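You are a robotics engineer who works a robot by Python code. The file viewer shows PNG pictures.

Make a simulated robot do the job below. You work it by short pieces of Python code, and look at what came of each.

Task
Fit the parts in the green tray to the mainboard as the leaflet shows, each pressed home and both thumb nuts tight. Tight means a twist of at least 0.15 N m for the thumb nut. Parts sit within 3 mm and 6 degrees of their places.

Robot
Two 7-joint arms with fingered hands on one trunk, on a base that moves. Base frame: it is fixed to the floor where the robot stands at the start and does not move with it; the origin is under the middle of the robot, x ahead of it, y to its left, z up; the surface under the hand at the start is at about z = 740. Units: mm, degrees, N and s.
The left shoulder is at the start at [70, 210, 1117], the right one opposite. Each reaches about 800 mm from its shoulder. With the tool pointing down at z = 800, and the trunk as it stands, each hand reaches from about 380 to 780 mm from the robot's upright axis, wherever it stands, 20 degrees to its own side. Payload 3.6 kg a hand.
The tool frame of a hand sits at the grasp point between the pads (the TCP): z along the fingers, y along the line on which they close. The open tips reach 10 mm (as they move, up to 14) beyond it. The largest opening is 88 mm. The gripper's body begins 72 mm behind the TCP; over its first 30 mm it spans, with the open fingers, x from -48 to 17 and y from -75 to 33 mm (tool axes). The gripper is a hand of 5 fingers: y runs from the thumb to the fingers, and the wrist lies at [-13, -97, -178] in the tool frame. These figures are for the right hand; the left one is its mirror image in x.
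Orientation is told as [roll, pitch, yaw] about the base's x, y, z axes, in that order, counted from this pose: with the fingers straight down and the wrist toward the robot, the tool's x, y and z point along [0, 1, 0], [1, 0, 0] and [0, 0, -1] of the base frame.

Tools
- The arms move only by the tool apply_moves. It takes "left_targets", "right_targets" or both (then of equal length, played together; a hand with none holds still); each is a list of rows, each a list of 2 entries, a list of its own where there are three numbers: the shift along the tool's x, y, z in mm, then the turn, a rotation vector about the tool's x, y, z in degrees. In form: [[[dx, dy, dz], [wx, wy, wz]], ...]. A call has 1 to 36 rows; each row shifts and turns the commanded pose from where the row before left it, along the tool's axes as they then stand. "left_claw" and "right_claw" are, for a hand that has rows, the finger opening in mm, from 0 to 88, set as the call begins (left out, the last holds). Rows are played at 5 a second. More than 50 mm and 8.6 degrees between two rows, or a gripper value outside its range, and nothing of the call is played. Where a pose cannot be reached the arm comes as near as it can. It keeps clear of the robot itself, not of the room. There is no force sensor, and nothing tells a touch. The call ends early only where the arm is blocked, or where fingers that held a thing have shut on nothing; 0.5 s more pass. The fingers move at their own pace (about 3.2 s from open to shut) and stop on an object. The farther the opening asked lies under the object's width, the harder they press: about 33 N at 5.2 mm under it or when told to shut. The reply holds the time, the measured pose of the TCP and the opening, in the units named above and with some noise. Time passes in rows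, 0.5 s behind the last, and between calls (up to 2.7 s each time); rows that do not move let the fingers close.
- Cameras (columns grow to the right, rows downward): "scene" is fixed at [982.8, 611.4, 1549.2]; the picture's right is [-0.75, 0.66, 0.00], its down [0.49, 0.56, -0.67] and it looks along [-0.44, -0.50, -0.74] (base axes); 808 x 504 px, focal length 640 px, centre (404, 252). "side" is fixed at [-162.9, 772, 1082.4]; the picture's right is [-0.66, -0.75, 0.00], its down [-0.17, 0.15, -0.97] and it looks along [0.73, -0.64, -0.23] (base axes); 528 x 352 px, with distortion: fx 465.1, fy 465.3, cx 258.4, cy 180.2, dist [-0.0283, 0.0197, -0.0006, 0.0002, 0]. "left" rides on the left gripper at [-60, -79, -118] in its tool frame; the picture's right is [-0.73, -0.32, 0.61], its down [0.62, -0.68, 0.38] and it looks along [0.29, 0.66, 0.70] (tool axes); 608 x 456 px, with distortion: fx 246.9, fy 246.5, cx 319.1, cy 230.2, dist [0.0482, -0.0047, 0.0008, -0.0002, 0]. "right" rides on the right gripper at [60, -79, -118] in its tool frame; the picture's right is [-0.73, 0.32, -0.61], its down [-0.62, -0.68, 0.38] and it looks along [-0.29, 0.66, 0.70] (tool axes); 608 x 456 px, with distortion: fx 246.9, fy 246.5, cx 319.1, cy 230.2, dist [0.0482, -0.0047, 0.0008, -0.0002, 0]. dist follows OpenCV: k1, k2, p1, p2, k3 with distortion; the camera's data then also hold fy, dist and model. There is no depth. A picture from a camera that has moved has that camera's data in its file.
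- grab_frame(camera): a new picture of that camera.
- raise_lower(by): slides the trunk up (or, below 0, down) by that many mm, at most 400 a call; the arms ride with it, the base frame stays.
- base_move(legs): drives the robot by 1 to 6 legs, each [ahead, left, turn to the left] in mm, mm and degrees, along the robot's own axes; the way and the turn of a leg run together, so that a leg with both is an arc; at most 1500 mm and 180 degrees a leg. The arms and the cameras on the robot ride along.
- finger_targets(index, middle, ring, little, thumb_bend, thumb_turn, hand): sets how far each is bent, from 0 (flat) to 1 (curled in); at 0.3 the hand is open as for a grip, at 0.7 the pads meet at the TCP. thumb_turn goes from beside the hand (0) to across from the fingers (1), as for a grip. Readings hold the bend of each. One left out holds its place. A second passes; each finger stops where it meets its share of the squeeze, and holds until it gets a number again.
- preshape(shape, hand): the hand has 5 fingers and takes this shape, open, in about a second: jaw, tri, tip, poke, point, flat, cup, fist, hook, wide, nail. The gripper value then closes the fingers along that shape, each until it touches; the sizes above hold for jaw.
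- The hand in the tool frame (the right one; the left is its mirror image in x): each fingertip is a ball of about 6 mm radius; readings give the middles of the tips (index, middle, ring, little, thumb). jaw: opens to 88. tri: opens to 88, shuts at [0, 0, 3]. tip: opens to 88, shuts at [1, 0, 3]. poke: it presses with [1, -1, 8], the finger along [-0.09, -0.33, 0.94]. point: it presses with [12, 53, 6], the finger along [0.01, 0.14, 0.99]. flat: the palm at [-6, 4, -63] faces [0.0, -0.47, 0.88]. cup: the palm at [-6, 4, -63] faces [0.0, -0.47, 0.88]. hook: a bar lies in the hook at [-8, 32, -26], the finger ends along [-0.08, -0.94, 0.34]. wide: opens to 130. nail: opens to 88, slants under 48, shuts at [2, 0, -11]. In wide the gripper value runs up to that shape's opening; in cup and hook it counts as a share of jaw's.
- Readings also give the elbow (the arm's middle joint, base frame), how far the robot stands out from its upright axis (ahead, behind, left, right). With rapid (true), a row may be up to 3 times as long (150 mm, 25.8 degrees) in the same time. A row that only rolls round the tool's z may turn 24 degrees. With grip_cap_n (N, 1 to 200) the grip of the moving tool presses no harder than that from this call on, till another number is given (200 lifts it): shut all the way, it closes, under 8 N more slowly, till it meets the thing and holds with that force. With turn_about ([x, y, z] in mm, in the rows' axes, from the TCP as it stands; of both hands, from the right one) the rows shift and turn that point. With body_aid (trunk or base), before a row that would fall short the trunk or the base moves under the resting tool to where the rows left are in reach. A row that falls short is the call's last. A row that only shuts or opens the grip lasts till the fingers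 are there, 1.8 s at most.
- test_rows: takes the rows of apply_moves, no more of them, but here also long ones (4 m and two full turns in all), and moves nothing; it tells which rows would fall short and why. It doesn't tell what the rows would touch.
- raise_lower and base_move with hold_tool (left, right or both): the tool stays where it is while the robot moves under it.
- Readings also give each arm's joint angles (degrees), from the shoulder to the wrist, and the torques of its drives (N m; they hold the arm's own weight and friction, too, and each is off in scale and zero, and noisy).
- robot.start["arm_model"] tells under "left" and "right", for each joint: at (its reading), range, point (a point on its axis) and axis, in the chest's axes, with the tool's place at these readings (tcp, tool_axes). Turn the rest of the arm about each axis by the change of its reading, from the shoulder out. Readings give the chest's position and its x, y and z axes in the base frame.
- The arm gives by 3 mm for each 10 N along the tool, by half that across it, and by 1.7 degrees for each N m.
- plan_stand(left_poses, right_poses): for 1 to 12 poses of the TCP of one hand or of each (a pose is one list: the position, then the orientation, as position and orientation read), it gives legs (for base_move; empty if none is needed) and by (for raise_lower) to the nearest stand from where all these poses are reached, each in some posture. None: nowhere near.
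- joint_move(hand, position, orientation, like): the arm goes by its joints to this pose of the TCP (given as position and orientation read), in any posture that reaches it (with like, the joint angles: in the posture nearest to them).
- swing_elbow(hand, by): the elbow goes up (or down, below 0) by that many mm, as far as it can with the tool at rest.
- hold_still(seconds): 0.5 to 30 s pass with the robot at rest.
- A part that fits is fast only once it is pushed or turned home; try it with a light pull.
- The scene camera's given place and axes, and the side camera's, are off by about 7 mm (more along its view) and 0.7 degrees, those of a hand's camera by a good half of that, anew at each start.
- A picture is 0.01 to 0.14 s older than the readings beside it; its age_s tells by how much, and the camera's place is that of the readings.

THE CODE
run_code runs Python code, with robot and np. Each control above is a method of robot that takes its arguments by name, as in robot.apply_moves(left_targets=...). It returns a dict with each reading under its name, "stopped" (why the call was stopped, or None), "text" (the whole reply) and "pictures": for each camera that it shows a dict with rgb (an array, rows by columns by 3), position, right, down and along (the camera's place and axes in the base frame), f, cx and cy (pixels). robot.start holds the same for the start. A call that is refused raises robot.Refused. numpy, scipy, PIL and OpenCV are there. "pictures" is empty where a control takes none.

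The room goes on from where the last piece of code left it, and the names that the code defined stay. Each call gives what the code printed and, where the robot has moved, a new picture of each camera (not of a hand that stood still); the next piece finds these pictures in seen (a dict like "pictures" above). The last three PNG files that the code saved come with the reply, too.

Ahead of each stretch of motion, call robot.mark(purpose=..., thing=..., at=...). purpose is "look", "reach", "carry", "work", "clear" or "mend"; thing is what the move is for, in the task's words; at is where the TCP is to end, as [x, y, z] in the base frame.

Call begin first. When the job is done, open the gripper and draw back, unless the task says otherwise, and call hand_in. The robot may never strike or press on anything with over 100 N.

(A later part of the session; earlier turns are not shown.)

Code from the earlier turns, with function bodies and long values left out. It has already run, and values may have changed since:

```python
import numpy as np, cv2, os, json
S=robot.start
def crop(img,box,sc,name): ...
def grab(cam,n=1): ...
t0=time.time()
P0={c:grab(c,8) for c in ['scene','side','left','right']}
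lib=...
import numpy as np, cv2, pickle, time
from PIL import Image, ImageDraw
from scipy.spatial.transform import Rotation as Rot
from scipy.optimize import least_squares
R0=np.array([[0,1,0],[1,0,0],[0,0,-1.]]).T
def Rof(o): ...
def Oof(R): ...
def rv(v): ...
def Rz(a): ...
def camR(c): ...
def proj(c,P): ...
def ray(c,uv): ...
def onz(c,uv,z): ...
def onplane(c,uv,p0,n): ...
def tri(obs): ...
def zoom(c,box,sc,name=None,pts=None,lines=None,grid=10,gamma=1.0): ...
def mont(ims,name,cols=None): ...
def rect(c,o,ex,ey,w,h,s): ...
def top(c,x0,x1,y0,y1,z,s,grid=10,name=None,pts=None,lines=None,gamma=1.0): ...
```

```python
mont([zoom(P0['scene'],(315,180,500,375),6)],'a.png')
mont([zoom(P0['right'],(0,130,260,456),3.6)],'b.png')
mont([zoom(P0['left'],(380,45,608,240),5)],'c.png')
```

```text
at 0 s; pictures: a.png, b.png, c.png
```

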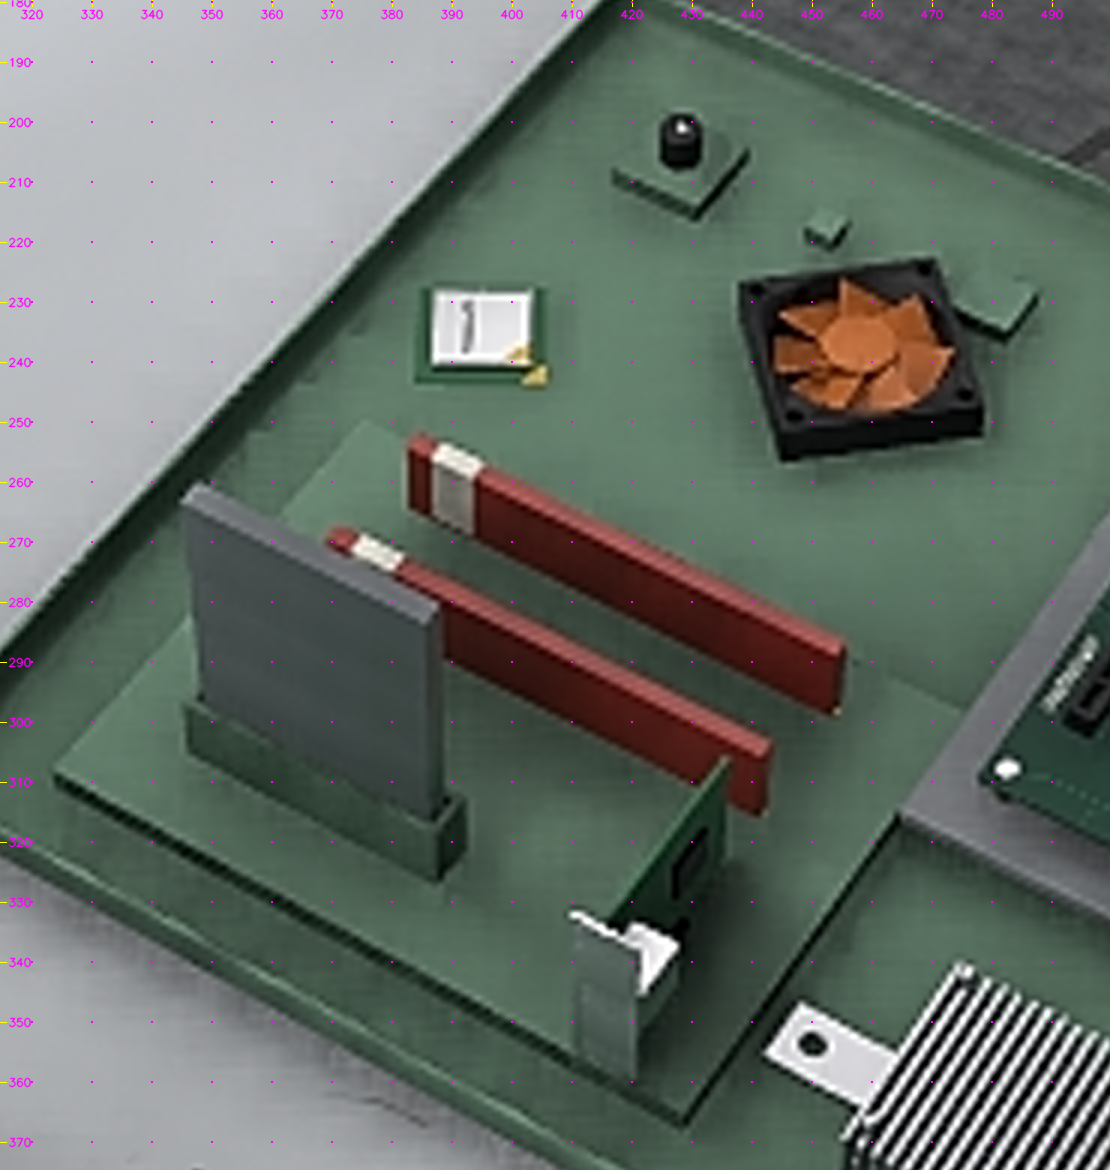

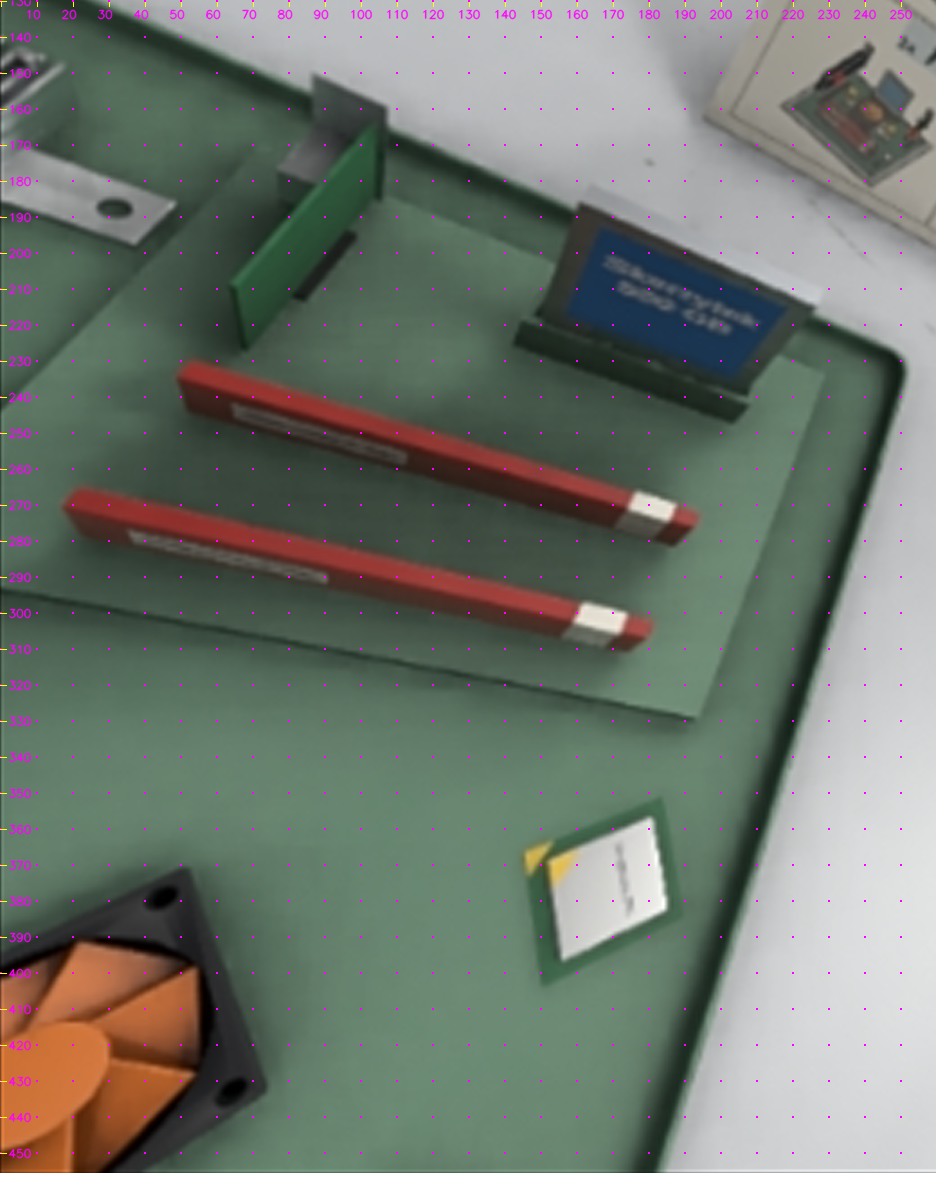

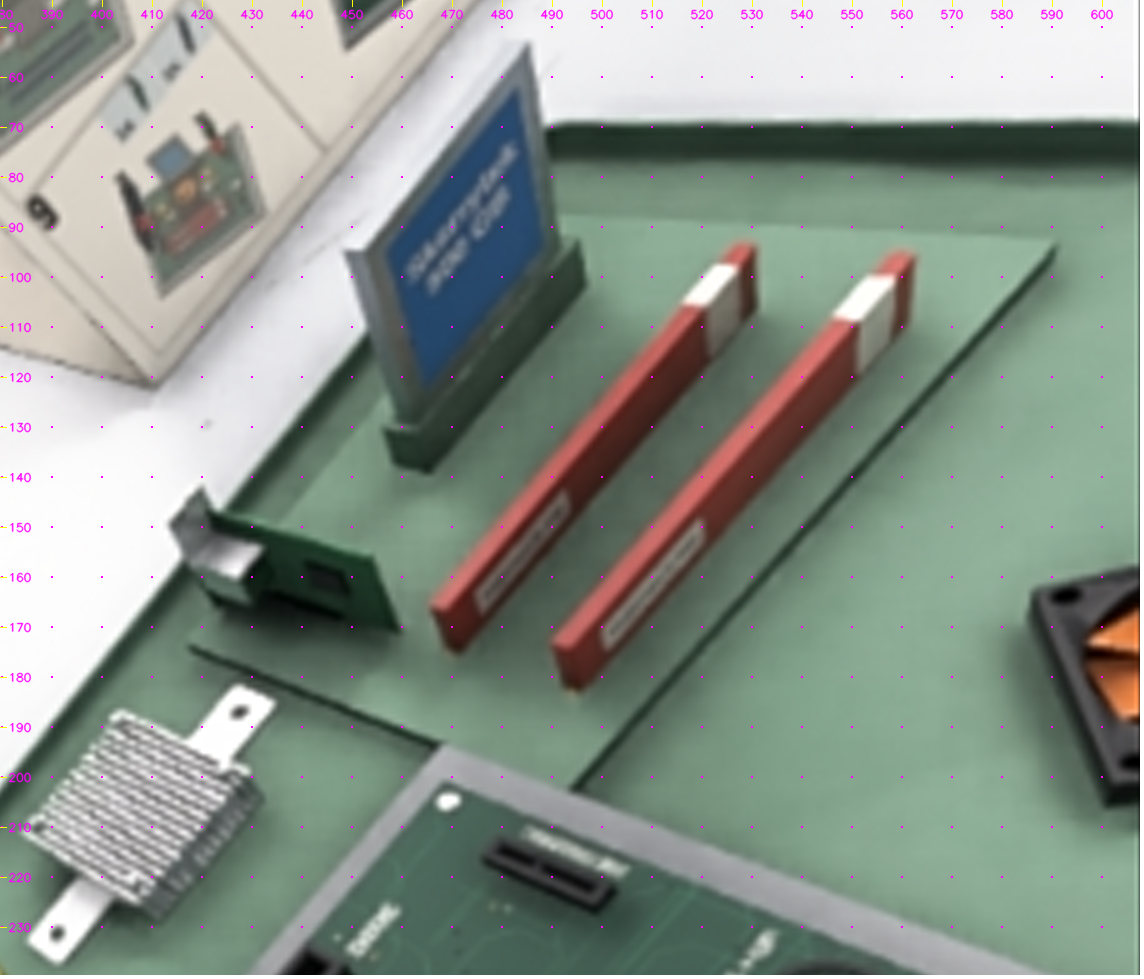

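```python
def Z(x0,y0,sc,d): return {k:((v[0]+.5)/sc-.5+x0,(v[1]+.5)/sc-.5+y0) for k,v in d.items()}
OBS={}
OBS['scene']={**Z(465,225,6,dict(sNR=(397,78),sNL=(1093,380),sFL=(852,865),sFR=(107,498),cell=(326,254),kNR=(543,376),kNL=(702,452),kFL=(633,571),kFR=(470,492),c1=(408,526),c2=(454,547),c3=(497,568),c4=(542,590),c5=(587,611),c6=(633,634),hL=(297,977),tri=(721,457))),
 **Z(315,180,6,dict(hR=(813,1044),wN=(457,459),wF=(377,552),eN=(837,644),eF=(763,748),l3=(434,292),l4=(531,292),l1=(531,364),l2=(433,364),f2=(755,289),f3=(926,268),f4=(965,394),f1=(794,416),dR=(191,491),dL=(430,610),pNR=(362,420),pFR=(53,772),pFL=(683,1115)))}
OBS['left']={**Z(375,190,4.5,dict(sFR=(426,68),sFL=(55,504),sNL=(562,1000),cell=(769,257),kFR=(407,321),kNR=(555,412),kNL=(451,527),kFL=(314,427),c1=(366,268),c2=(342,296),c3=(318,324),c4=(293,352),c5=(270,380),c6=(246,407),hL=(74,187),tri=(456,552))),
 **Z(380,45,5,dict(hR=(239,712),wF=(712,284),wN=(865,297),eF=(440,611),eN=(563,648),f1=(1066,595),f4=(1131,762),dL=(355,253),dR=(521,43),pNR=(1056,241),pFL=(189,646)))}
OBS['side']=Z(140,230,7,dict(sNL=(730,535),sNR=(1174,202),sFR=(609,72),cell=(916,162),kFR=(592,187),kNR=(735,230),kNL=(630,295),kFL=(483,250),c1=(546,157),c2=(518,173),c3=(488,189),c4=(458,206),c5=(427,223),c6=(394,240),hL=(129,179),tri=(632,319)))
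OBS['right']=Z(0,130,3.6,dict(hR=(114,208),wF=(653,505),wN=(602,617),eF=(184,370),eN=(71,497),l1=(547,861),l2=(652,817),l3=(667,907),l4=(562,961),f1=(162,897),f2=(232,1090),dL=(586,193),dR=(820,303),pNR=(697,716),pFR=(826,374)))
names=sorted({k for c in OBS for k in OBS[c] if sum(k in OBS[d] for d in OBS)>1})
X0={}
for k in names:
    X0[k],res=tri([(P0[c],OBS[c][k]) for c in OBS if k in OBS[c]]); 
def adj(c,p):
    q=dict(c); R=camR(c); q['position']=c['position']+R@p[:3]; R2=R@rv(p[3:6]); q['right'],q['down'],q['along']=R2.T; return q
cams=['scene','side','left','right']
def f(x):
    r=[]
    for i,c in enumerate(cams):
        p=x[6*i:6*i+6]; q=adj(P0[c],p)
        s=1 if i<2 else .55
        r+=list(p/(np.array([4,4,7,.45,.45,.45])*s))
        for j,k in enumerate(names):
            if k in OBS[c]: r+=list((proj(q,x[24+3*j:27+3*j])-OBS[c][k])/.35)
    g=lambda k:x[24+3*names.index(k):27+3*names.index(k)]
    for grp in (['sNR','sNL','sFL','sFR'],['pNR','pFR','pFL'],['wN','wF','eN','eF'],['kNR','kNL','kFL','kFR'],['l1','l2','l3','l4'],['hL','hR'],['f1','f2','f4']):
        z=np.array([g(k)[2] for k in grp]); r+=list((z-z.mean())/.1)
    return np.array(r)
x0=np.concatenate([np.zeros(24)]+[X0[k] for k in names])
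s=least_squares(f,x0)
print(s.cost,len(s.fun)-len(x0)); print(s.x[:24].reshape(4,6))
C0={c:adj(P0[c],s.x[6*i:6*i+6]) for i,c in enumerate(cams)}
X1={k:s.x[24+3*j:27+3*j] for j,k in enumerate(names)}
for k in names: print(k,X1[k],{c:np.round(proj(C0[c],X1[k])-OBS[c][k],1).tolist() for c in cams if k in OBS[c]})
mont([top(C0['scene'],260,700,-120,600,752,1.8,grid=20)],'a.png')
```

```text
31.653218503845864 106
[[-0.71  1.26 -5.09 -0.51  0.13 -0.02]
 [-1.6  -2.99  0.16  0.07  0.23  0.05]
 [ 1.87 -0.53 -3.06 -0.33 -0.21  0.05]
 [-1.55 -0.5   0.05  0.08  0.17  0.18]]
c1 [464.88 313.15 771.07] {'scene': [0.1, 0.0], 'side': [0.1, 0.1], 'left': [0.0, -0.2]}
c2 [461.26 324.71 771.11] {'scene': [-0.1, -0.0], 'side': [-0.0, -0.0], 'left': [-0.0, 0.1]}
c3 [458.02 336.06 770.99] {'scene': [0.0, 0.0], 'side': [0.1, -0.0], 'left': [-0.0, 0.0]}
c4 [454.71 347.71 770.9 ] {'scene': [-0.0, 0.1], 'side': [-0.0, -0.1], 'left': [0.1, 0.0]}
c5 [451.2  359.11 770.82] {'scene': [0.0, 0.1], 'side': [0.1, -0.1], 'left': [0.0, 0.0]}
c6 [448.03 370.78 770.77] {'scene': [-0.1, 0.1], 'side': [0.1, -0.1], 'left': [-0.1, 0.1]}
cell [409.6  236.57 765.62] {'scene': [0.1, -0.1], 'side': [-0.0, 0.2], 'left': [-0.0, -0.1]}
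dL [633.95 174.35 852.37] {'scene': [-0.1, 0.3], 'left': [0.0, -0.5], 'right': [-0.3, 0.1]}
dR [652.97 107.29 851.66] {'scene': [-0.3, -0.2], 'left': [0.3, 0.2], 'right': [-0.2, -0.3]}
eF [561.65 217.17 779.91] {'scene': [0.5, -0.3], 'left': [-0.1, -0.6], 'right': [0.0, -0.2]}
eN [525.36 206.54 779.94] {'scene': [0.7, 0.4], 'left': [-0.0, -0.5], 'right': [0.1, 0.1]}
f1 [466.26 128.72 759.67] {'scene': [0.0, -0.2], 'left': [0.1, 0.1], 'right': [-0.0, -0.2]}
f2 [441.17  87.07 759.68] {'scene': [0.3, 0.1], 'right': [0.1, 0.0]}
f4 [425.31 154.72 759.68] {'scene': [0.1, 0.2], 'left': [0.1, -0.1]}
hL [569.44 374.35 749.4 ] {'scene': [-0.2, 0.1], 'side': [-0.1, 0.0], 'left': [0.1, 0.3]}
hR [598.02 274.53 749.38] {'scene': [0.1, -0.3], 'left': [0.2, 0.4], 'right': [0.1, -0.4]}
kFL [431.78 357.64 769.33] {'scene': [-0.2, -0.3], 'side': [-0.5, 0.2], 'left': [0.1, 0.1]}
kFR [444.09 315.21 769.34] {'scene': [-0.2, -0.1], 'side': [-0.3, 0.4], 'left': [0.1, 0.1]}
kNL [389.17 345.62 769.31] {'scene': [-0.1, -0.3], 'side': [0.1, -0.2], 'left': [-0.3, 0.1]}
kNR [401.37 303.43 769.33] {'scene': [-0.1, 0.1], 'side': [0.3, -0.2], 'left': [-0.1, 0.1]}
l1 [502.54  59.15 749.31] {'scene': [-0.2, -0.1], 'right': [-0.1, -0.0]}
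l2 [523.56  40.59 749.31] {'scene': [-0.3, -0.2], 'right': [-0.2, -0.0]}
l3 [505.15  20.07 749.31] {'scene': [0.0, 0.1], 'right': [0.0, 0.0]}
l4 [483.92  38.14 749.31] {'scene': [-0.0, -0.0], 'right': [-0.0, -0.0]}
pFL [636.81 269.74 752.03] {'scene': [0.1, -0.2], 'left': [-0.3, -0.2]}
pFR [690.7   87.72 752.04] {'scene': [-0.1, -0.2], 'right': [-0.2, -0.1]}
pNR [553.82  47.25 752.07] {'scene': [0.2, 0.4], 'left': [0.0, 0.3], 'right': [0.4, 0.2]}
sFL [457.55 445.39 766.32] {'scene': [0.1, 0.2], 'left': [0.2, -0.1]}
sFR [512.89 255.27 766.31] {'scene': [-0.0, 0.1], 'side': [0.3, -0.1], 'left': [-0.1, 0.1]}
sNL [291.94 397.35 766.31] {'scene': [0.1, 0.2], 'side': [-0.2, -0.1], 'left': [0.2, -0.0]}
sNR [347.51 206.67 766.31] {'scene': [0.0, -0.0], 'side': [-0.0, -0.1]}
tri [384.04 348.91 765.53] {'scene': [0.1, -0.1], 'side': [0.2, 0.1], 'left': [-0.2, -0.1]}
wF [595.18 104.45 779.96] {'scene': [-0.1, 0.1], 'left': [-0.3, 0.3], 'right': [0.1, 0.4]}
wN [558.7   93.66 779.96] {'scene': [-0.2, 0.1], 'left': [-0.1, 0.2], 'right': [0.1, 0.3]}
at 0 s; pictures: a.png
```

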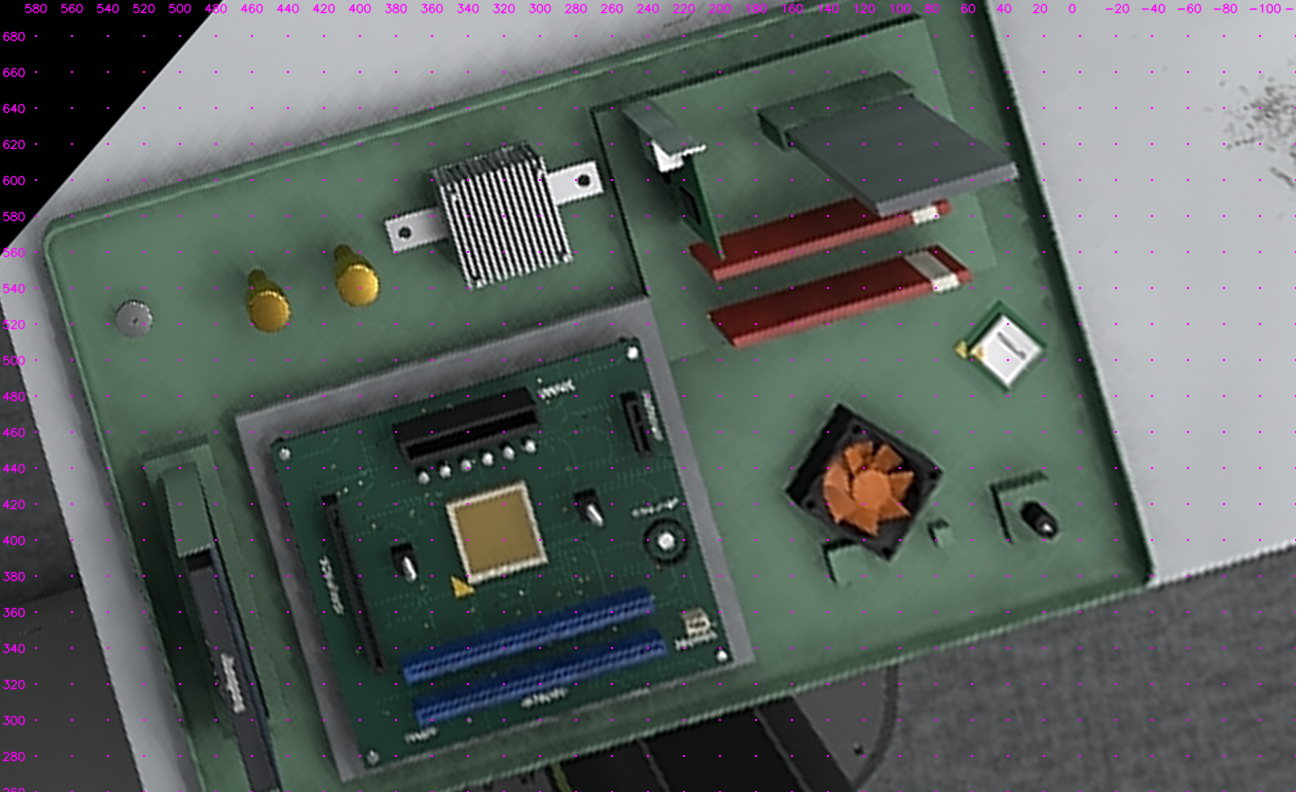

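```python
BL,r1=tri([(C0['right'],(196,162)),(C0['left'],(410,122)),(C0['side'],(181.5,214)),(C0['scene'],(327,389))])
TR,r2=tri([(C0['right'],(467.5,155)),(C0['side'],(237,95))])
TL,r3=tri([(C0['left'],(305,8)),(C0['side'],(133,102.5)),(C0['scene'],(208,369))])
print(BL,r1,TR,r2,TL,r3)
ex=(TR-TL);W=np.linalg.norm(ex);ex/=W; ey=BL-TL;H=np.linalg.norm(ey);ey/=H
print(W,H,ex,ey,ex@ey)
LEAF=(TL,ex,ey,W,H)
mont([rect(C0['right'],TL,ex,ey,W,H,3)],'a.png')
print(robot.start['text'][:200])
print([m for m in dir(robot) if not m.startswith('_')])
```

```text
[767.75 200.29 744.66] [ 0.13 -0.45  0.84 -0.25 -1.29  0.82  0.02 -0.52] [ 978.23 -151.01 1009.84] [ 0.01 -0.02  0.03  0.04] [ 912.86  236.79 1003.61] [-0.95  1.22 -1.19  1.71 -0.74 -1.58]
393.3189046416476 299.0800791871636 [ 0.17 -0.99  0.02] [-0.49 -0.12 -0.87] 0.02596957733145538
t: 0.0
left_position: [387.2, 395.6, 1041.8]
left_orientation: [0.0, 0.1, -0.1]
left_finger_gap: 87.7
left_shape: jaw
left_bend: [0.3, 0.3, 0.3, 0.3, 0.3, 0.97]
left_fingertips: [[-4.1, 49.3, 1.8], [9
['Refused', 'start']
at 0 s; pictures: a.png
```

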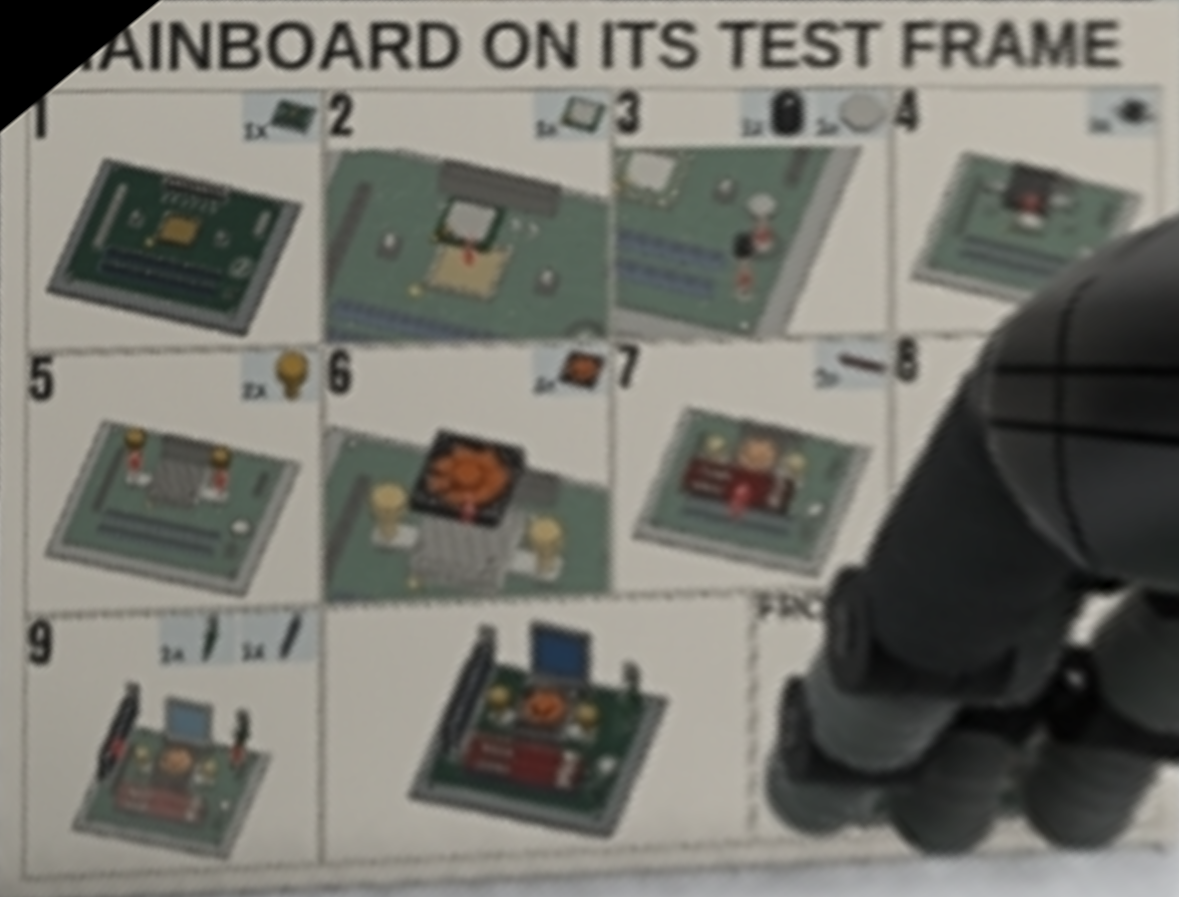

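```python
lib2=r'''
BA=16.15; BO=np.array([402.5,326.2,0.]); RB=Rz(BA)
def toW(p): return (np.asarray(p,float)-BO)@RB
def toB(p): return np.asarray(p,float)@RB.T+BO
def camW(c):
    q=dict(c); q['position']=toW(c['position']); R=RB.T@camR(c); q['right'],q['down'],q['along']=R.T; return q
def adj(c,p):
    q=dict(c); R=camR(c); q['position']=c['position']+R@p[:3]; R2=R@rv(p[3:6]); q['right'],q['down'],q['along']=R2.T; return q
AM=robot.start['arm_model']
def fk(h,q,full=False):
    m=AM[h]; R=np.eye(3); t=np.zeros(3); pts=[];axs=[]
    for i in range(7):
        a=np.array(m['axis'][i]); a/=np.linalg.norm(a); p=np.array(m['point'][i])
        pts.append(R@p+t); axs.append(R@a)
        th=np.radians(q[i]-m['at'][i]); K=np.array([[0,-a[2],a[1]],[a[2],0,-a[0]],[-a[1],a[0],0]])
        Ri=np.eye(3)+np.sin(th)*K+(1-np.cos(th))*K@K
        t=t+R@(p-Ri@p); R=R@Ri
    P=R@np.array(m['tcp'])+t; Rt=R@np.array(m['tool_axes']).T
    return (P,Rt,np.array(pts),np.array(axs)) if full else (P,Rt)
def jac(h,q):
    P,Rt,pts,axs=fk(h,q,True)
    return np.vstack([np.cross(axs,P-pts).T,axs.T]),P,Rt
def ik(h,P,R,q0,n=60):
    q=np.array(q0,float); rg=np.array(AM[h]['range']); mid=rg.mean(1); half=(rg[:,1]-rg[:,0])/2
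    for it in range(n):
        J,p,r=jac(h,q); e=np.concatenate([(P-p)/300,Rot.from_matrix(R@r.T).as_rotvec()]); J=J.copy(); J[:3]/=300
        Ji=J.T@np.linalg.inv(J@J.T+1e-3*np.eye(6)); s=(q-mid)/half
        dq=Ji@e+(np.eye(7)-Ji@J)@(-0.25*s**5)*(it<n-8)
        dq*=min(1,.35/max(np.abs(dq).max(),1e-9)); q=np.clip(q+np.degrees(dq),rg[:,0],rg[:,1])
    p,r=fk(h,q); err=np.linalg.norm(P-p)+np.degrees(Rot.from_matrix(R@r.T).magnitude())
    return q,err,np.min(np.minimum(q-rg[:,0],rg[:,1]-q))
'''
open('lib2.py','w').write(lib2); exec(lib2)
W0={c:camW(C0[c]) for c in C0}
XW={k:toW(v) for k,v in X1.items()}
print({k:np.round(v,1).tolist() for k,v in XW.items()})
print('robot in W',toW([0,0,0]))
def yawrange(h,pW,stand,zc=1117,step=15):
    Rc=Rz(stand[2]); P=(np.array(pW)-np.array([stand[0],stand[1],zc]))@Rc
    out={}
    y0=stand[2]+(30 if h=='right' else -30); y0=round(y0/step)*step
    q0,_,_=ik(h,P,Rc.T@Rof([0,0,y0]),AM[h]['at'])
    for sg in (1,-1):
        q=q0
        for k in range(0,14):
            y=y0+sg*k*step
            q,e,m=ik(h,P,Rc.T@Rof([0,0,y]),q,30)
            if e>1.5: break
            out[y]=m
    return (min(out),max(out)) if out else None
T=dict(cpu=(18,-304,755),beep=(-64,-293,765),sock=(15,0,775),bsock=(-62,-87,785),cell=(166,152,755),csock=(-18,-88,775),hs=(173,-52,765),nut=(171,60,780),stL=(15,52,810),stR=(15,-52,810),fan=(-28,-205,755),ram=(100,-214,775),rsl=(-60,0,795),ssd=(180,-245,840),dsl=(75,0,870),net=(165,-150,785),gfx=(0,160,810),gsl=(0,80,850))
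for stand,zc in (((-477,-201,-16),1117),((-477,-70,0),1117),((-477,-70,0),1200)):
    print(stand,zc)
    for h in ('left','right'): print(' ',h,{k:yawrange(h,v,stand,zc) for k,v in T.items()})
```

```text
{'c1': [56.3, -29.9, 771.1], 'c2': [56.0, -17.8, 771.1], 'c3': [56.1, -6.0, 771.0], 'c4': [56.1, 6.1, 770.9], 'c5': [55.9, 18.1, 770.8], 'c6': [56.1, 30.2, 770.8], 'cell': [-18.1, -88.1, 765.6], 'dL': [180.1, -210.2, 852.4], 'dR': [179.7, -279.9, 851.7], 'eF': [122.5, -149.0, 779.9], 'eN': [84.7, -149.1, 779.9], 'f1': [6.3, -207.4, 759.7], 'f2': [-29.4, -240.5, 759.7], 'f4': [-25.8, -171.1, 759.7], 'hL': [173.8, -0.2, 749.4], 'hR': [173.4, -104.0, 749.4], 'kFL': [36.9, 22.1, 769.3], 'kFR': [36.9, -22.1, 769.3], 'kNL': [-7.4, 22.4, 769.3], 'kNR': [-7.4, -21.6, 769.3], 'l1': [21.8, -284.3, 749.3], 'l2': [36.8, -308.0, 749.3], 'l3': [13.4, -322.6, 749.3], 'l4': [-1.9, -299.3, 749.3], 'pFL': [209.4, -119.4, 752.0], 'pFR': [210.5, -309.2, 752.0], 'pNR': [67.8, -310.0, 752.1], 'sFL': [86.0, 99.2, 766.3], 'sFR': [86.3, -98.8, 766.3], 'sNL': [-86.4, 99.1, 766.3], 'sNR': [-86.1, -99.5, 766.3], 'tri': [-11.4, 26.9, 765.5], 'wF': [123.4, -266.6, 780.0], 'wN': [85.4, -266.8, 780.0]}
robot in W [-477.35 -201.37    0.  ]
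(-477, -201, -16) 1117
  left {'cpu': None, 'beep': None, 'sock': (-120, 45), 'bsock': (-135, -30), 'cell': None, 'csock': (-105, -30), 'hs': None, 'nut': None, 'stL': (-120, 15), 'stR': (-135, 60), 'fan': None, 'ram': None, 'rsl': (-150, 0), 'ssd': None, 'dsl': (-120, 75), 'net': None, 'gfx': (-105, 30), 'gsl': (-150, 15)}
  right {'cpu': (-75, 45), 'beep': (-90, 60), 'sock': None, 'bsock': (0, 60), 'cell': None, 'csock': (0, 60), 'hs': None, 'nut': None, 'stL': None, 'stR': None, 'fan': (-45, 60), 'ram': (-30, 30), 'rsl': None, 'ssd': (-15, 15), 'dsl': None, 'net': None, 'gfx': None, 'gsl': None}
(-477, -70, 0) 1117
  left {'cpu': None, 'beep': None, 'sock': None, 'bsock': None, 'cell': None, 'csock': None, 'hs': None, 'nut': None, 'stL': None, 'stR': None, 'fan': None, 'ram': None, 'rsl': None, 'ssd': None, 'dsl': None, 'net': None, 'gfx': (-90, 30), 'gsl': (-45, 0)}
  right {'cpu': (-105, 30), 'beep': (-15, 45), 'sock': (-45, 60), 'bsock': (-90, 75), 'cell': None, 'csock': (-75, 60), 'hs': (-30, 30), 'nut': (15, 30), 'stL': (-30, 60), 'stR': (-60, 60), 'fan': (-120, 60), 'ram': (-75, 30), 'rsl': (-60, 75), 'ssd': None, 'dsl': (-45, 60), 'net': (-60, 30), 'gfx': (15, 60), 'gsl': (-15, 60)}
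(-477, -70, 0) 1200
  left {'cpu': None, 'beep': None, 'sock': None, 'bsock': None, 'cell': None, 'csock': None, 'hs': None, 'nut': None, 'stL': None, 'stR': None, 'fan': None, 'ram': None, 'rsl': None, 'ssd': None, 'dsl': None, 'net': None, 'gfx': None, 'gsl': None}
  right {'cpu': (-120, 45), 'beep': (15, 60), 'sock': (-45, 60), 'bsock': (-90, 75), 'cell': None, 'csock': (-75, 75), 'hs': (-15, 30), 'nut': None, 'stL': (-30, 60), 'stR': (-60, 60), 'fan': (30, 60), 'ram': (-75, 30), 'rsl': (-45, 75), 'ssd': None, 'dsl': (-45, 60), 'net': (-45, 30), 'gfx': (15, 60), 'gsl': (-15, 60)}
at 0 s; pictures: none, as the robot has not moved
```

```python
rng=np.random.default_rng(0)
def ikall(h,P,R,n=25):
    rg=np.array(AM[h]['range']); out=[]
    for i in range(n):
        q,e,m=ik(h,P,R,rg[:,0]+(rg[:,1]-rg[:,0])*rng.uniform(.1,.9,7),50)
        if e<1: out.append((m,q))
    return sorted(out,key=lambda a:-a[0])
for h,P in (('right',[490,-100,-350]),('left',[490,100,-350])):
    o=ikall(h,np.array(P,float),Rof([0,0,0]),40)
    for m,q in o[::2]: print(h,round(m),np.round(q),np.round(fk(h,q,True)[2][3]))
print(robot.plan_stand(right_poses=[list(toB([18,-304,755]))+[0,0,-41],list(toB([15,0,775]))+[0,0,61]],left_poses=[list(toB([166,152,755]))+[0,0,0],list(toB([-18,-88,775]))+[0,0,0]]))
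```

```text
right 18 [  92.   31. -126.  112. -146.   61.  -72.] [ 343. -349.   -8.]
right 14 [  81.   36. -113.  112. -149.   67.  -82.] [ 326. -371.  -52.]
right 11 [  74.   38. -104.  112.   30.  -70.   92.] [ 315. -378.  -78.]
right 10 [  72.   38. -102.  112.   29.  -71.   90.] [ 312. -380.  -85.]
right 8 [ 67.  39. -97. 112.  28. -73.  87.] [ 304. -382. -101.]
left 15 [  82.   36. -114.  112. -149.   66.  -82.] [326. 369. -48.]
left 14 [  81.   37. -113.  112. -149.   67.  -82.] [325. 370. -50.]
left 10 [  71.   39. -101.  112.   29.  -71.   89.] [308. 379. -87.]
left 10 [  71.   39. -101.  112.   29.  -71.   89.] [308. 380. -88.]
left 10 [  70.   39. -100.  112.   28.  -71.   89.] [307. 380. -89.]
left 6 [ 59.  40. -87. 112.  25. -75.  80.] [ 287.  382. -128.]
{'stopped': None, 'text': 'legs: [[0.0, 150.0, 0.0]]\nby: 0.0', 'legs': [[0.0, 150.0, 0.0]], 'by': 0.0, 'pictures': {}}
at 0 s; pictures: scene, side
```

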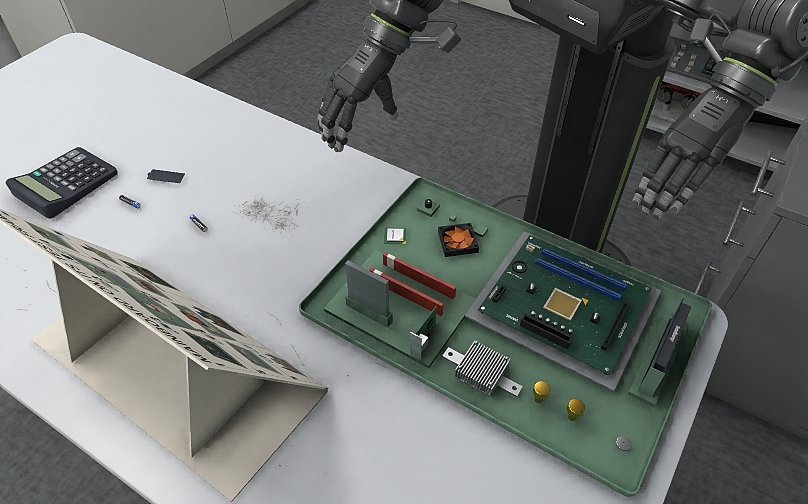

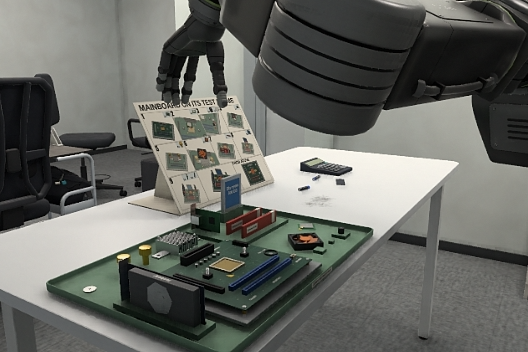

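```python
QA=np.array([81,36,-113,112,-149,67,-82.]); QB=np.array([81,36,-113,112,31,-67,98.])
def yawrange(h,pW,stand,zc=1117,step=10,seed=QB,mm=3):
    Rc=Rz(stand[2]); P=(np.array(pW)-np.array([stand[0],stand[1],zc]))@Rc
    out={}
    sh=np.array([67,210 if h=='left' else -210])
    y0=stand[2]+np.degrees(np.arctan2(P[1]-sh[1],P[0]-sh[0]))+(20 if h=='right' else -20); y0=round(y0/step)*step
    q0,_,_=ik(h,P,Rc.T@Rof([0,0,y0]),seed)
    for sg in (1,-1):
        q=q0
        for k in range(0,18):
            y=y0+sg*k*step
            q,e,m=ik(h,P,Rc.T@Rof([0,0,y]),q,25)
            if e>1.5 or m<mm: break
            out[y]=m
    return (min(out),max(out)) if out else None
for stand,zc in (((-460,-70,0),1117),((-430,-70,0),1200),((-435,-57,-16),1170)):
    print(stand,zc)
    for h,sd in (('left',QB),('right',QB),('right',QA)): print(' ',h,sd[4],' '.join(f'{k}{yawrange(h,v,stand,zc,seed=sd)}' for k,v in T.items()))
for uv in [(735,310),(808,365),(640,190),(497,207),(640,275),(650,125),(790,195)]: print(uv,onz(C0['scene'],uv,0),toW(onz(C0['scene'],uv,0)))
zoom(P0['scene'],(480,0,808,400),2.5,'a.png',grid=20,gamma=.6);
```

```text
(-460, -70, 0) 1117
  left 31.0 cpu(-90, -20) beep(-130, -20) sock(-140, 10) bsock(-160, -10) cell(-80, 60) csock(-150, 10) hs(-80, 40) nut(-90, 50) stL(-130, 10) stR(-140, 50) fan(-140, 0) ram(-90, 20) rsl(-160, -20) ssdNone dsl(-120, 60) net(-70, 30) gfx(-120, 10) gsl(-130, 10)
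  right 31.0 cpu(-20, 120) beep(-10, 140) sock(-20, 140) bsock(20, 160) cellNone csock(0, 150) hs(-40, 80) nut(0, 50) stL(-20, 130) stR(-40, 140) fan(0, 150) ram(-40, 110) rsl(-10, 160) ssd(-50, 80) dsl(-30, 120) net(-50, 90) gfx(10, 110) gsl(-20, 130)
  right -149.0 cpu(-70, 40) beep(10, 40) sock(-40, 70) bsock(-70, 80) cellNone csock(-60, 70) hs(-40, 40) nutNone stL(-30, 70) stR(-50, 60) fan(-90, 60) ram(-70, 40) rsl(-40, 80) ssd(-60, 30) dsl(-40, 60) net(-50, 30) gfx(20, 70) gsl(-10, 70)
(-430, -70, 0) 1200
  left 31.0 cpu(-90, -20) beep(-130, -20) sock(-150, 0) bsock(-170, -30) cell(-80, 50) csock(-160, -20) hs(-80, 50) nut(-90, 50) stL(-150, 0) stR(-150, -10) fan(-150, -20) ram(-90, 20) rsl(-180, -20) ssdNone dsl(-130, 40) net(-70, 20) gfx(-140, 20) gsl(-150, 0)
  right 31.0 cpu(-20, 140) beep(-10, 170) sock(10, 140) bsock(20, 180) cellNone csock(10, 160) hs(-40, 70) nut(10, 50) stL(10, 140) stR(10, 150) fan(0, 170) ram(-20, 120) rsl(30, 170) ssd(-60, 90) dsl(-20, 130) net(-40, 90) gfx(10, 110) gsl(0, 140)
  right -149.0 cpu(20, 50) beepNone sock(-30, 70) bsock(50, 90) cellNone csock(40, 80) hs(-40, 40) nutNone stL(-20, 70) stR(-40, 70) fanNone ram(-70, 50) rsl(-10, 90) ssd(-70, 30) dsl(-40, 60) net(-60, 40) gfx(20, 70) gsl(-10, 70)
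(-435, -57, -16) 1170
  left 31.0 cpu(-130, -10) beep(-160, -40) sock(-170, -10) bsock(-200, -40) cell(-100, 40) csock(-180, -30) hs(-110, 30) nut(-110, 30) stL(-160, -10) stR(-160, -20) fan(-170, -30) ram(-130, 10) rsl(-200, -20) ssd(-90, 20) dsl(-140, 0) net(-110, 30) gfx(-140, 10) gsl(-150, -10)
  right 31.0 cpu(-30, 110) beep(-10, 140) sock(0, 120) bsock(20, 150) cellNone csock(10, 140) hsNone nutNone stL(0, 110) stR(-10, 130) fan(0, 140) ram(-50, 100) rsl(20, 150) ssd(-60, 60) dsl(-20, 100) net(-40, 60) gfxNone gsl(10, 110)
  right -149.0 cpu(-80, 40) beep(10, 50) sock(-10, 60) bsock(-30, 80) cellNone csock(-40, 70) hsNone nutNone stL(10, 60) stR(-30, 60) fan(20, 60) ram(-60, 30) rsl(0, 80) ssd(-60, 20) dsl(-10, 50) net(-40, 30) gfxNone gsl(20, 60)
(735, 310) [-513.97  408.54    0.  ] [-857.39  334.01    0.  ]
(808, 365) [-494.08  643.61    0.  ] [-772.91  554.27    0.  ]
(640, 190) [-740.68  -90.01    0.  ] [-1213.84   -81.81     0.  ]
(497, 207) [-295.86 -363.09    0.  ] [-862.53 -467.84    0.  ]
(640, 275) [-413.08  140.94    0.  ] [-834.92   48.9     0.  ]
(650, 125) [-1083.82  -285.22     0.  ] [-1597.74  -173.87     0.  ]
(790, 195) [-1117.64   271.47    -0.  ] [-1475.37   370.26    -0.  ]
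at 0 s; pictures: a.png
```

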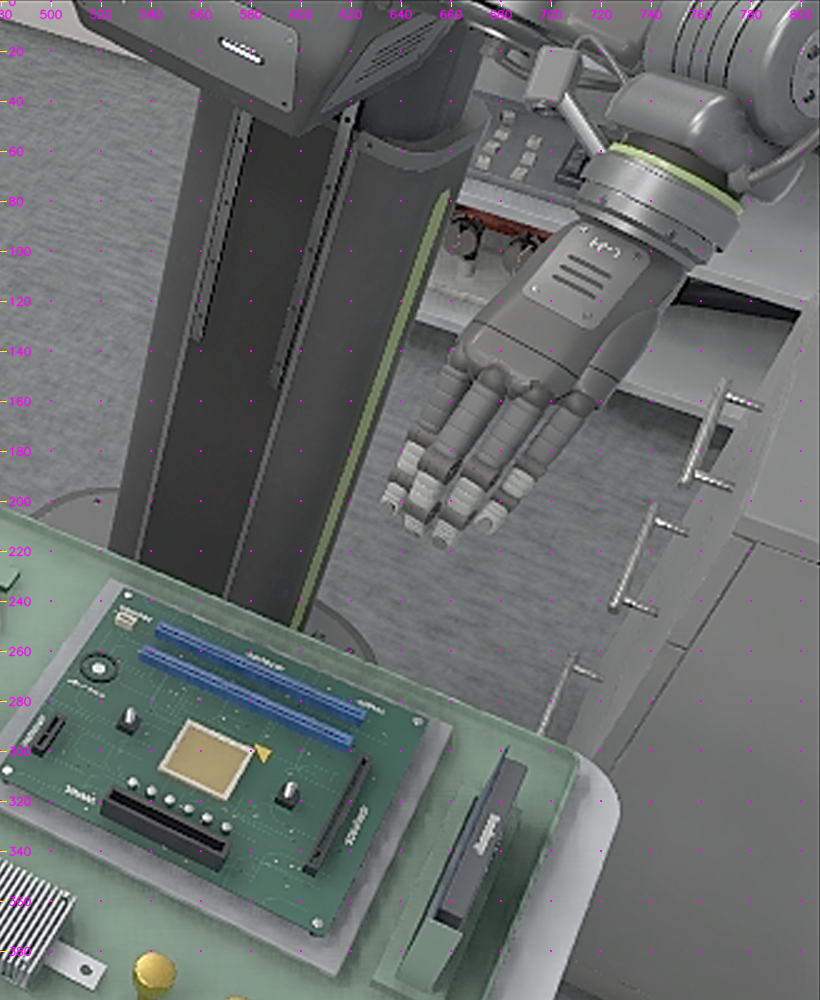

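```python
c=C0['scene']
for z in (0,300,600,700,750,800,900): print(z,onz(c,(773,209),z),onz(c,(808,110),z),onz(c,(753,194),z))
print('floor',onz(c,(708,393),0),onz(c,(808,420),0),onz(c,(760,408),0))
lib3=r'''
def swivel_iks(h,P,R,branch,n=10):
    out=[]
    for q1,q2,q3 in ((110,20,-135),(81,36,-113),(60,40,-85),(40,35,-55),(30,20,-25),(25,5,0),(30,-10,20),(10,50,-30),(100,10,-95),(60,70,-80)):
        s=np.array([q1,q2,q3,100,31 if branch=='B' else -130,-60 if branch=='B' else 60,90 if branch=='B' else -90.])
        q,e,m=ik(h,P,R,s,40)
        if e<1: out.append((m,q))
    return sorted(out,key=lambda a:-a[0])
def best(h,pW,o,stand,zc,branch):
    Rc=Rz(stand[2]); P=(np.array(pW)-np.array([stand[0],stand[1],zc]))@Rc
    R=Rof(o) if np.size(o)==3 else o
    r=[a for a in swivel_iks(h,P,Rc.T@R,branch) if (a[1][5]<0)==(branch=='B')]
    return r[0] if r else (-1,None)
'''
open('lib3.py','w').write(lib3); exec(lib3)
need=[('cpu',-58),('cpu',32),('sock',0),('sock',90),('beep',30),('bsock',30),('hs',0),('fan',-48),('fan',42),('ram',0),('rsl',0),('ssd',0),('dsl',0),('net',90)]
for stand,zc in (((-470,-80,0),1117),((-470,-80,0),1170),((-450,-90,0),1150),((-500,-100,0),1117)):
    for br in 'AB': print(stand,zc,br,' '.join(f'{k}{y}:{best("right",T[k],[0,0,y],stand,zc,br)[0]:.0f}' for k,y in need))
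    print('   left',' '.join(f'{k}{y}:{best("left",T[k],[0,0,y],stand,zc,"B")[0]:.0f}' for k,y in (('cell',-30),('csock',-30),('nut',20),('stL',20),('stL',-110),('stR',20),('stR',-110),('gfx',-90),('gsl',-90),('net',-90),('hs',0),('sock',0))))
```

```text
0 [-1006.4    267.32     0.  ] [-1648.4    75.3     0. ] [-1024.03   183.38     0.  ]
300 [-621.27  334.37  300.  ] [-1139.18   179.46   300.  ] [-635.49  266.65  300.  ]
600 [-236.14  401.42  600.  ] [-629.96  283.62  600.  ] [-246.95  349.92  600.  ]
700 [-107.76  423.77  700.  ] [-460.23  318.34  700.  ] [-117.44  377.68  700.  ]
750 [-43.58 434.94 750.  ] [-375.36  335.7   750.  ] [-52.69 391.56 750.  ]
800 [ 20.61 446.11 800.  ] [-290.49  353.06  800.  ] [ 12.07 405.44 800.  ]
900 [148.99 468.46 900.  ] [-120.75  387.78  900.  ] [141.58 433.19 900.  ]
floor [-204.12  507.41    0.  ] [-331.68  723.57    0.  ] [-268.79  622.89    0.  ]
(-470, -80, 0) 1117 A cpu-58:4 cpu32:27 sock0:14 sock90:-1 beep30:17 bsock30:13 hs0:24 fan-48:6 fan42:25 ram0:23 rsl0:11 ssd0:30 dsl0:17 net90:-1
(-470, -80, 0) 1117 B cpu-58:-1 cpu32:36 sock0:8 sock90:31 beep30:17 bsock30:15 hs0:23 fan-48:0 fan42:27 ram0:20 rsl0:5 ssd0:25 dsl0:13 net90:7
   left cell-30:45 csock-30:20 nut20:16 stL20:3 stL-110:14 stR20:5 stR-110:17 gfx-90:19 gsl-90:22 net-90:-1 hs0:24 sock0:9
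(-470, -80, 0) 1170 A cpu-58:5 cpu32:28 sock0:15 sock90:-1 beep30:15 bsock30:5 hs0:20 fan-48:5 fan42:19 ram0:17 rsl0:9 ssd0:35 dsl0:18 net90:-1
(-470, -80, 0) 1170 B cpu-58:1 cpu32:43 sock0:7 sock90:34 beep30:24 bsock30:17 hs0:21 fan-48:0 fan42:34 ram0:23 rsl0:2 ssd0:28 dsl0:12 net90:-1
   left cell-30:47 csock-30:23 nut20:19 stL20:3 stL-110:15 stR20:3 stR-110:19 gfx-90:22 gsl-90:25 net-90:-1 hs0:29 sock0:11
(-450, -90, 0) 1150 A cpu-58:4 cpu32:26 sock0:13 sock90:-1 beep30:13 bsock30:6 hs0:23 fan-48:5 fan42:17 ram0:17 rsl0:9 ssd0:30 dsl0:16 net90:-1
(-450, -90, 0) 1150 B cpu-58:-1 cpu32:35 sock0:6 sock90:34 beep30:18 bsock30:13 hs0:23 fan-48:-1 fan42:27 ram0:19 rsl0:2 ssd0:24 dsl0:11 net90:14
   left cell-30:46 csock-30:19 nut20:16 stL20:1 stL-110:16 stR20:3 stR-110:20 gfx-90:23 gsl-90:25 net-90:-1 hs0:24 sock0:8
(-500, -100, 0) 1117 A cpu-58:5 cpu32:28 sock0:16 sock90:-1 beep30:22 bsock30:17 hs0:13 fan-48:6 fan42:28 ram0:27 rsl0:12 ssd0:32 dsl0:18 net90:-1
(-500, -100, 0) 1117 B cpu-58:0 cpu32:42 sock0:9 sock90:28 beep30:22 bsock30:17 hs0:13 fan-48:1 fan42:33 ram0:22 rsl0:6 ssd0:26 dsl0:13 net90:-1
   left cell-30:42 csock-30:24 nut20:20 stL20:6 stL-110:10 stR20:6 stR-110:14 gfx-90:15 gsl-90:18 net-90:-1 hs0:28 sock0:13
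at 0 s; pictures: none, as the robot has not moved
```

```python
lib4=r'''
LOG=[]; ST={}; CMD={}
def note(r):
    d={k:v for k,v in r.items() if k!='pictures'}; LOG.append(d); ST.update(d); return r
def pose(h,r=None):
    r=r or ST; return toW(r[h+'_position']),RB.T@Rof(r[h+'_orientation'])
def sync(h): CMD[h]=pose(h)
def show(h,tips=False):
    p,R=pose(h); s=f"t={ST['t']} {h} p={p} o={Oof(R)} gap={ST[h+'_finger_gap']} stop={ST['stopped']}"
    if h in CMD: s+=f" meas-cmd={p-CMD[h][0]} drot={Rot.from_matrix(R@CMD[h][1].T).as_rotvec(degrees=True)}"
    print(s); print('   q',ST[h+'_joint angles'],'tau',ST[h+'_joint torques'])
    if tips: print('   tips',ST[h+'_fingertips'],'bend',ST[h+'_bend'])
def mark(purpose,thing,pW): robot.mark(purpose=purpose,thing=thing,at=[round(float(v),1) for v in toB(pW)])
def asR(o,Rp): return Rp if o is None else (Rof(o) if np.size(o)==3 else np.array(o))
def path(start,wps,v=40,w=7.5,rnd=25,n=None,ease=True):
    P=[np.array(start[0],float)];Rs=[start[1]]
    for p,o in wps: P.append(np.array(p,float)); Rs.append(asR(o,Rs[-1]))
    from scipy.spatial.transform import Slerp
    P=np.array(P); d=np.linalg.norm(np.diff(P,axis=0),axis=1)
    a=np.array([np.degrees(Rot.from_matrix(Rs[i+1]@Rs[i].T).magnitude()) for i in range(len(d))])
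    L=np.maximum(np.maximum(d/v,a/w),1e-6); s=np.concatenate([[0],np.cumsum(L)]); sl=Slerp(s,Rot.from_matrix(Rs))
    lin=lambda t:np.array([np.interp(t,s,P[:,k]) for k in range(3)])
    def at(t):
        for i in range(1,len(P)-1):
            b0=min(L[i-1]*.45,L[i-1]*rnd/max(d[i-1],1e-6)); b1=min(L[i]*.45,L[i]*rnd/max(d[i],1e-6))
            if s[i]-b0<t<s[i]+b1:
                u=.5*(t-s[i]+b0)/b0 if t<s[i] else .5+.5*(t-s[i])/b1
                return (1-u)**2*lin(s[i]-b0)+2*u*(1-u)*P[i]+u*u*lin(s[i]+b1)
        return lin(t)
    if n is None: n=int(np.ceil(s[-1]-1e-6+(1.6 if ease and s[-1]>2.5 else 0))); n=max(n,1)
    wt=np.ones(n)
    if ease and n>4: wt[[0,-1]]=.4; wt[[1,-2]]=.8
    ts=np.minimum(np.cumsum(wt)/wt.sum()*s[-1],s[-1])
    return [(at(t),sl(t).as_matrix()) for t in ts]
def rows(start,poses):
    out=[];p0,Ra=start
    for p,R in poses:
        out.append([[float(x) for x in Ra.T@(p-p0)],[float(x) for x in Rot.from_matrix(Ra.T@R).as_rotvec(degrees=True)]]); p0,Ra=p,R
    return out
def play(h,poses,claw=None,cap=None,quiet=False,**kw):
    a={h+'_targets':rows(CMD[h],poses)}
    if claw is not None: a[h+'_claw']=float(claw)
    if cap is not None: a['grip_cap_n']=float(cap)
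    r=note(robot.apply_moves(**a,**kw)); CMD[h]=poses[-1]
    if r['stopped'] or 'short' in r['text']: print('!!',r['stopped'],[l for l in r['text'].split('\n') if not l.startswith(('left_','right_','chest','t:','stands','robot x','trunk'))])
    if not quiet: show(h,claw is not None)
    return r
def go(h,wps,claw=None,cap=None,quiet=False,**kw): return play(h,path(CMD[h],wps,**kw),claw,cap,quiet)
def rel(h,d,turn=(0,0,0),about=None,**kw):
    p,R=CMD[h]; Q=rv(turn); c=p if about is None else np.array(about,float)
    return go(h,[(c+Q@(p-c)+np.array(d,float),Q@R)],**kw)
def grip(h,claw,cap=None,n=1): return play(h,[CMD[h]]*n,claw,cap)
def test(h,wps,**kw):
    print(robot.test_rows(**{h+'_targets':rows(CMD[h],path(CMD[h],wps,**kw))})['text'])
SH={}
def snap(name,cams,n=3):
    SH[name]={c:grab(c,n) for c in cams}
    for c in cams:
        for k in ('_ims','_ps','f32','_r'): SH[name][c].pop(k)
    SH[name]['st']=dict(ST); SH[name]['cmd']=dict(CMD)
    pickle.dump(SH[name],open(f'shot_{name}.pkl','wb'))
def cam(name,c): return camW(adj(SH[name][c],CAL[c]))
'''
open('lib4.py','w').write(lib4); exec(lib4)
CAL={c:s.x[6*i:6*i+6].copy() for i,c in enumerate(cams)}
note(robot.start); SH['s0']={**P0,'st':dict(ST)}
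mark('reach','processor',[17.5,-303.5,800])
r=note(robot.base_move(legs=[[0,87,16.1]])); print(r['text'])
r=note(robot.preshape(shape='nail',hand='right')); show('right',True)
print(toW(ST['chest position']))
```

```text
t: 2.0
left_position: [249.7, 575.0, 1044.6]
left_orientation: [0.0, 0.2, 16.4]
left_finger_gap: 87.7
left_shape: jaw
left_bend: [0.3, 0.3, 0.3, 0.3, 0.3, 0.97]
left_fingertips: [[-4.1, 49.3, 1.8], [9.4, 49.6, 2.7], [23.1, 50.3, -0.1], [35.7, 48.4, -16.3], [-0.5, -50.4, 1.0]]
left_joint angles: [-58.4, 79.3, 84.7, 128.4, 84.2, -81.0, 28.1]
left_joint torques: [3.83, 4.9, 4.89, -1.36, -0.2, 0.48, -0.01]
left_elbow: [-113.9, 596.5, 1099.9]
right_position: [513.2, 281.6, 997.1]
right_orientation: [-0.1, 0.1, 16.4]
right_finger_gap: 87.7
right_shape: jaw
right_bend: [0.3, 0.3, 0.3, 0.3, 0.3, 0.97]
right_fingertips: [[4.8, 49.1, 1.9], [-9.0, 49.8, 3.2], [-23.1, 49.7, 0.6], [-36.1, 48.3, -15.8], [-0.2, -49.9, 0.9]]
right_joint angles: [102.2, 13.3, -94.6, 91.4, -114.7, 80.9, -99.0]
right_joint torques: [21.91, -1.18, 7.8, -1.9, -0.82, 0.0, 0.25]
right_elbow: [412.6, -52.2, 1177.8]
trunk travel left (down, up): [-653.0, 287.0]
robot x, y, heading: [-13.8, 84.6, 16.2]
stands out: [623.0, 267.0, 582.0, 310.0]
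chest position: [-9.3, 87.4, 1117.0]
chest axes: [[0.9596, 0.2813, -0.0024], [-0.2813, 0.9596, -0.0011], [0.002, 0.0017, 1.0]]
t=2.9 right p=[ 94.69 -73.85 997.7 ] o=[-0.1   0.1   0.15] gap=85.9 stop=None
   q [102.3, 13.3, -94.6, 91.4, -114.7, 80.9, -99.0] tau [22.07, -0.66, 8.65, -1.63, -0.82, -0.04, 0.17]
   tips [[-0.2, 48.4, 1.4], [-6.9, -3.6, -34.2], [-21.2, -5.6, -43.5], [-30.7, -7.9, -47.0], [-0.2, -49.9, 0.9]] bend [0.31, 0.9, 0.93, 0.92, 0.33, 0.97]
[-462.03 -114.3  1117.  ]
at 3 s; pictures: scene, right, left, side
```

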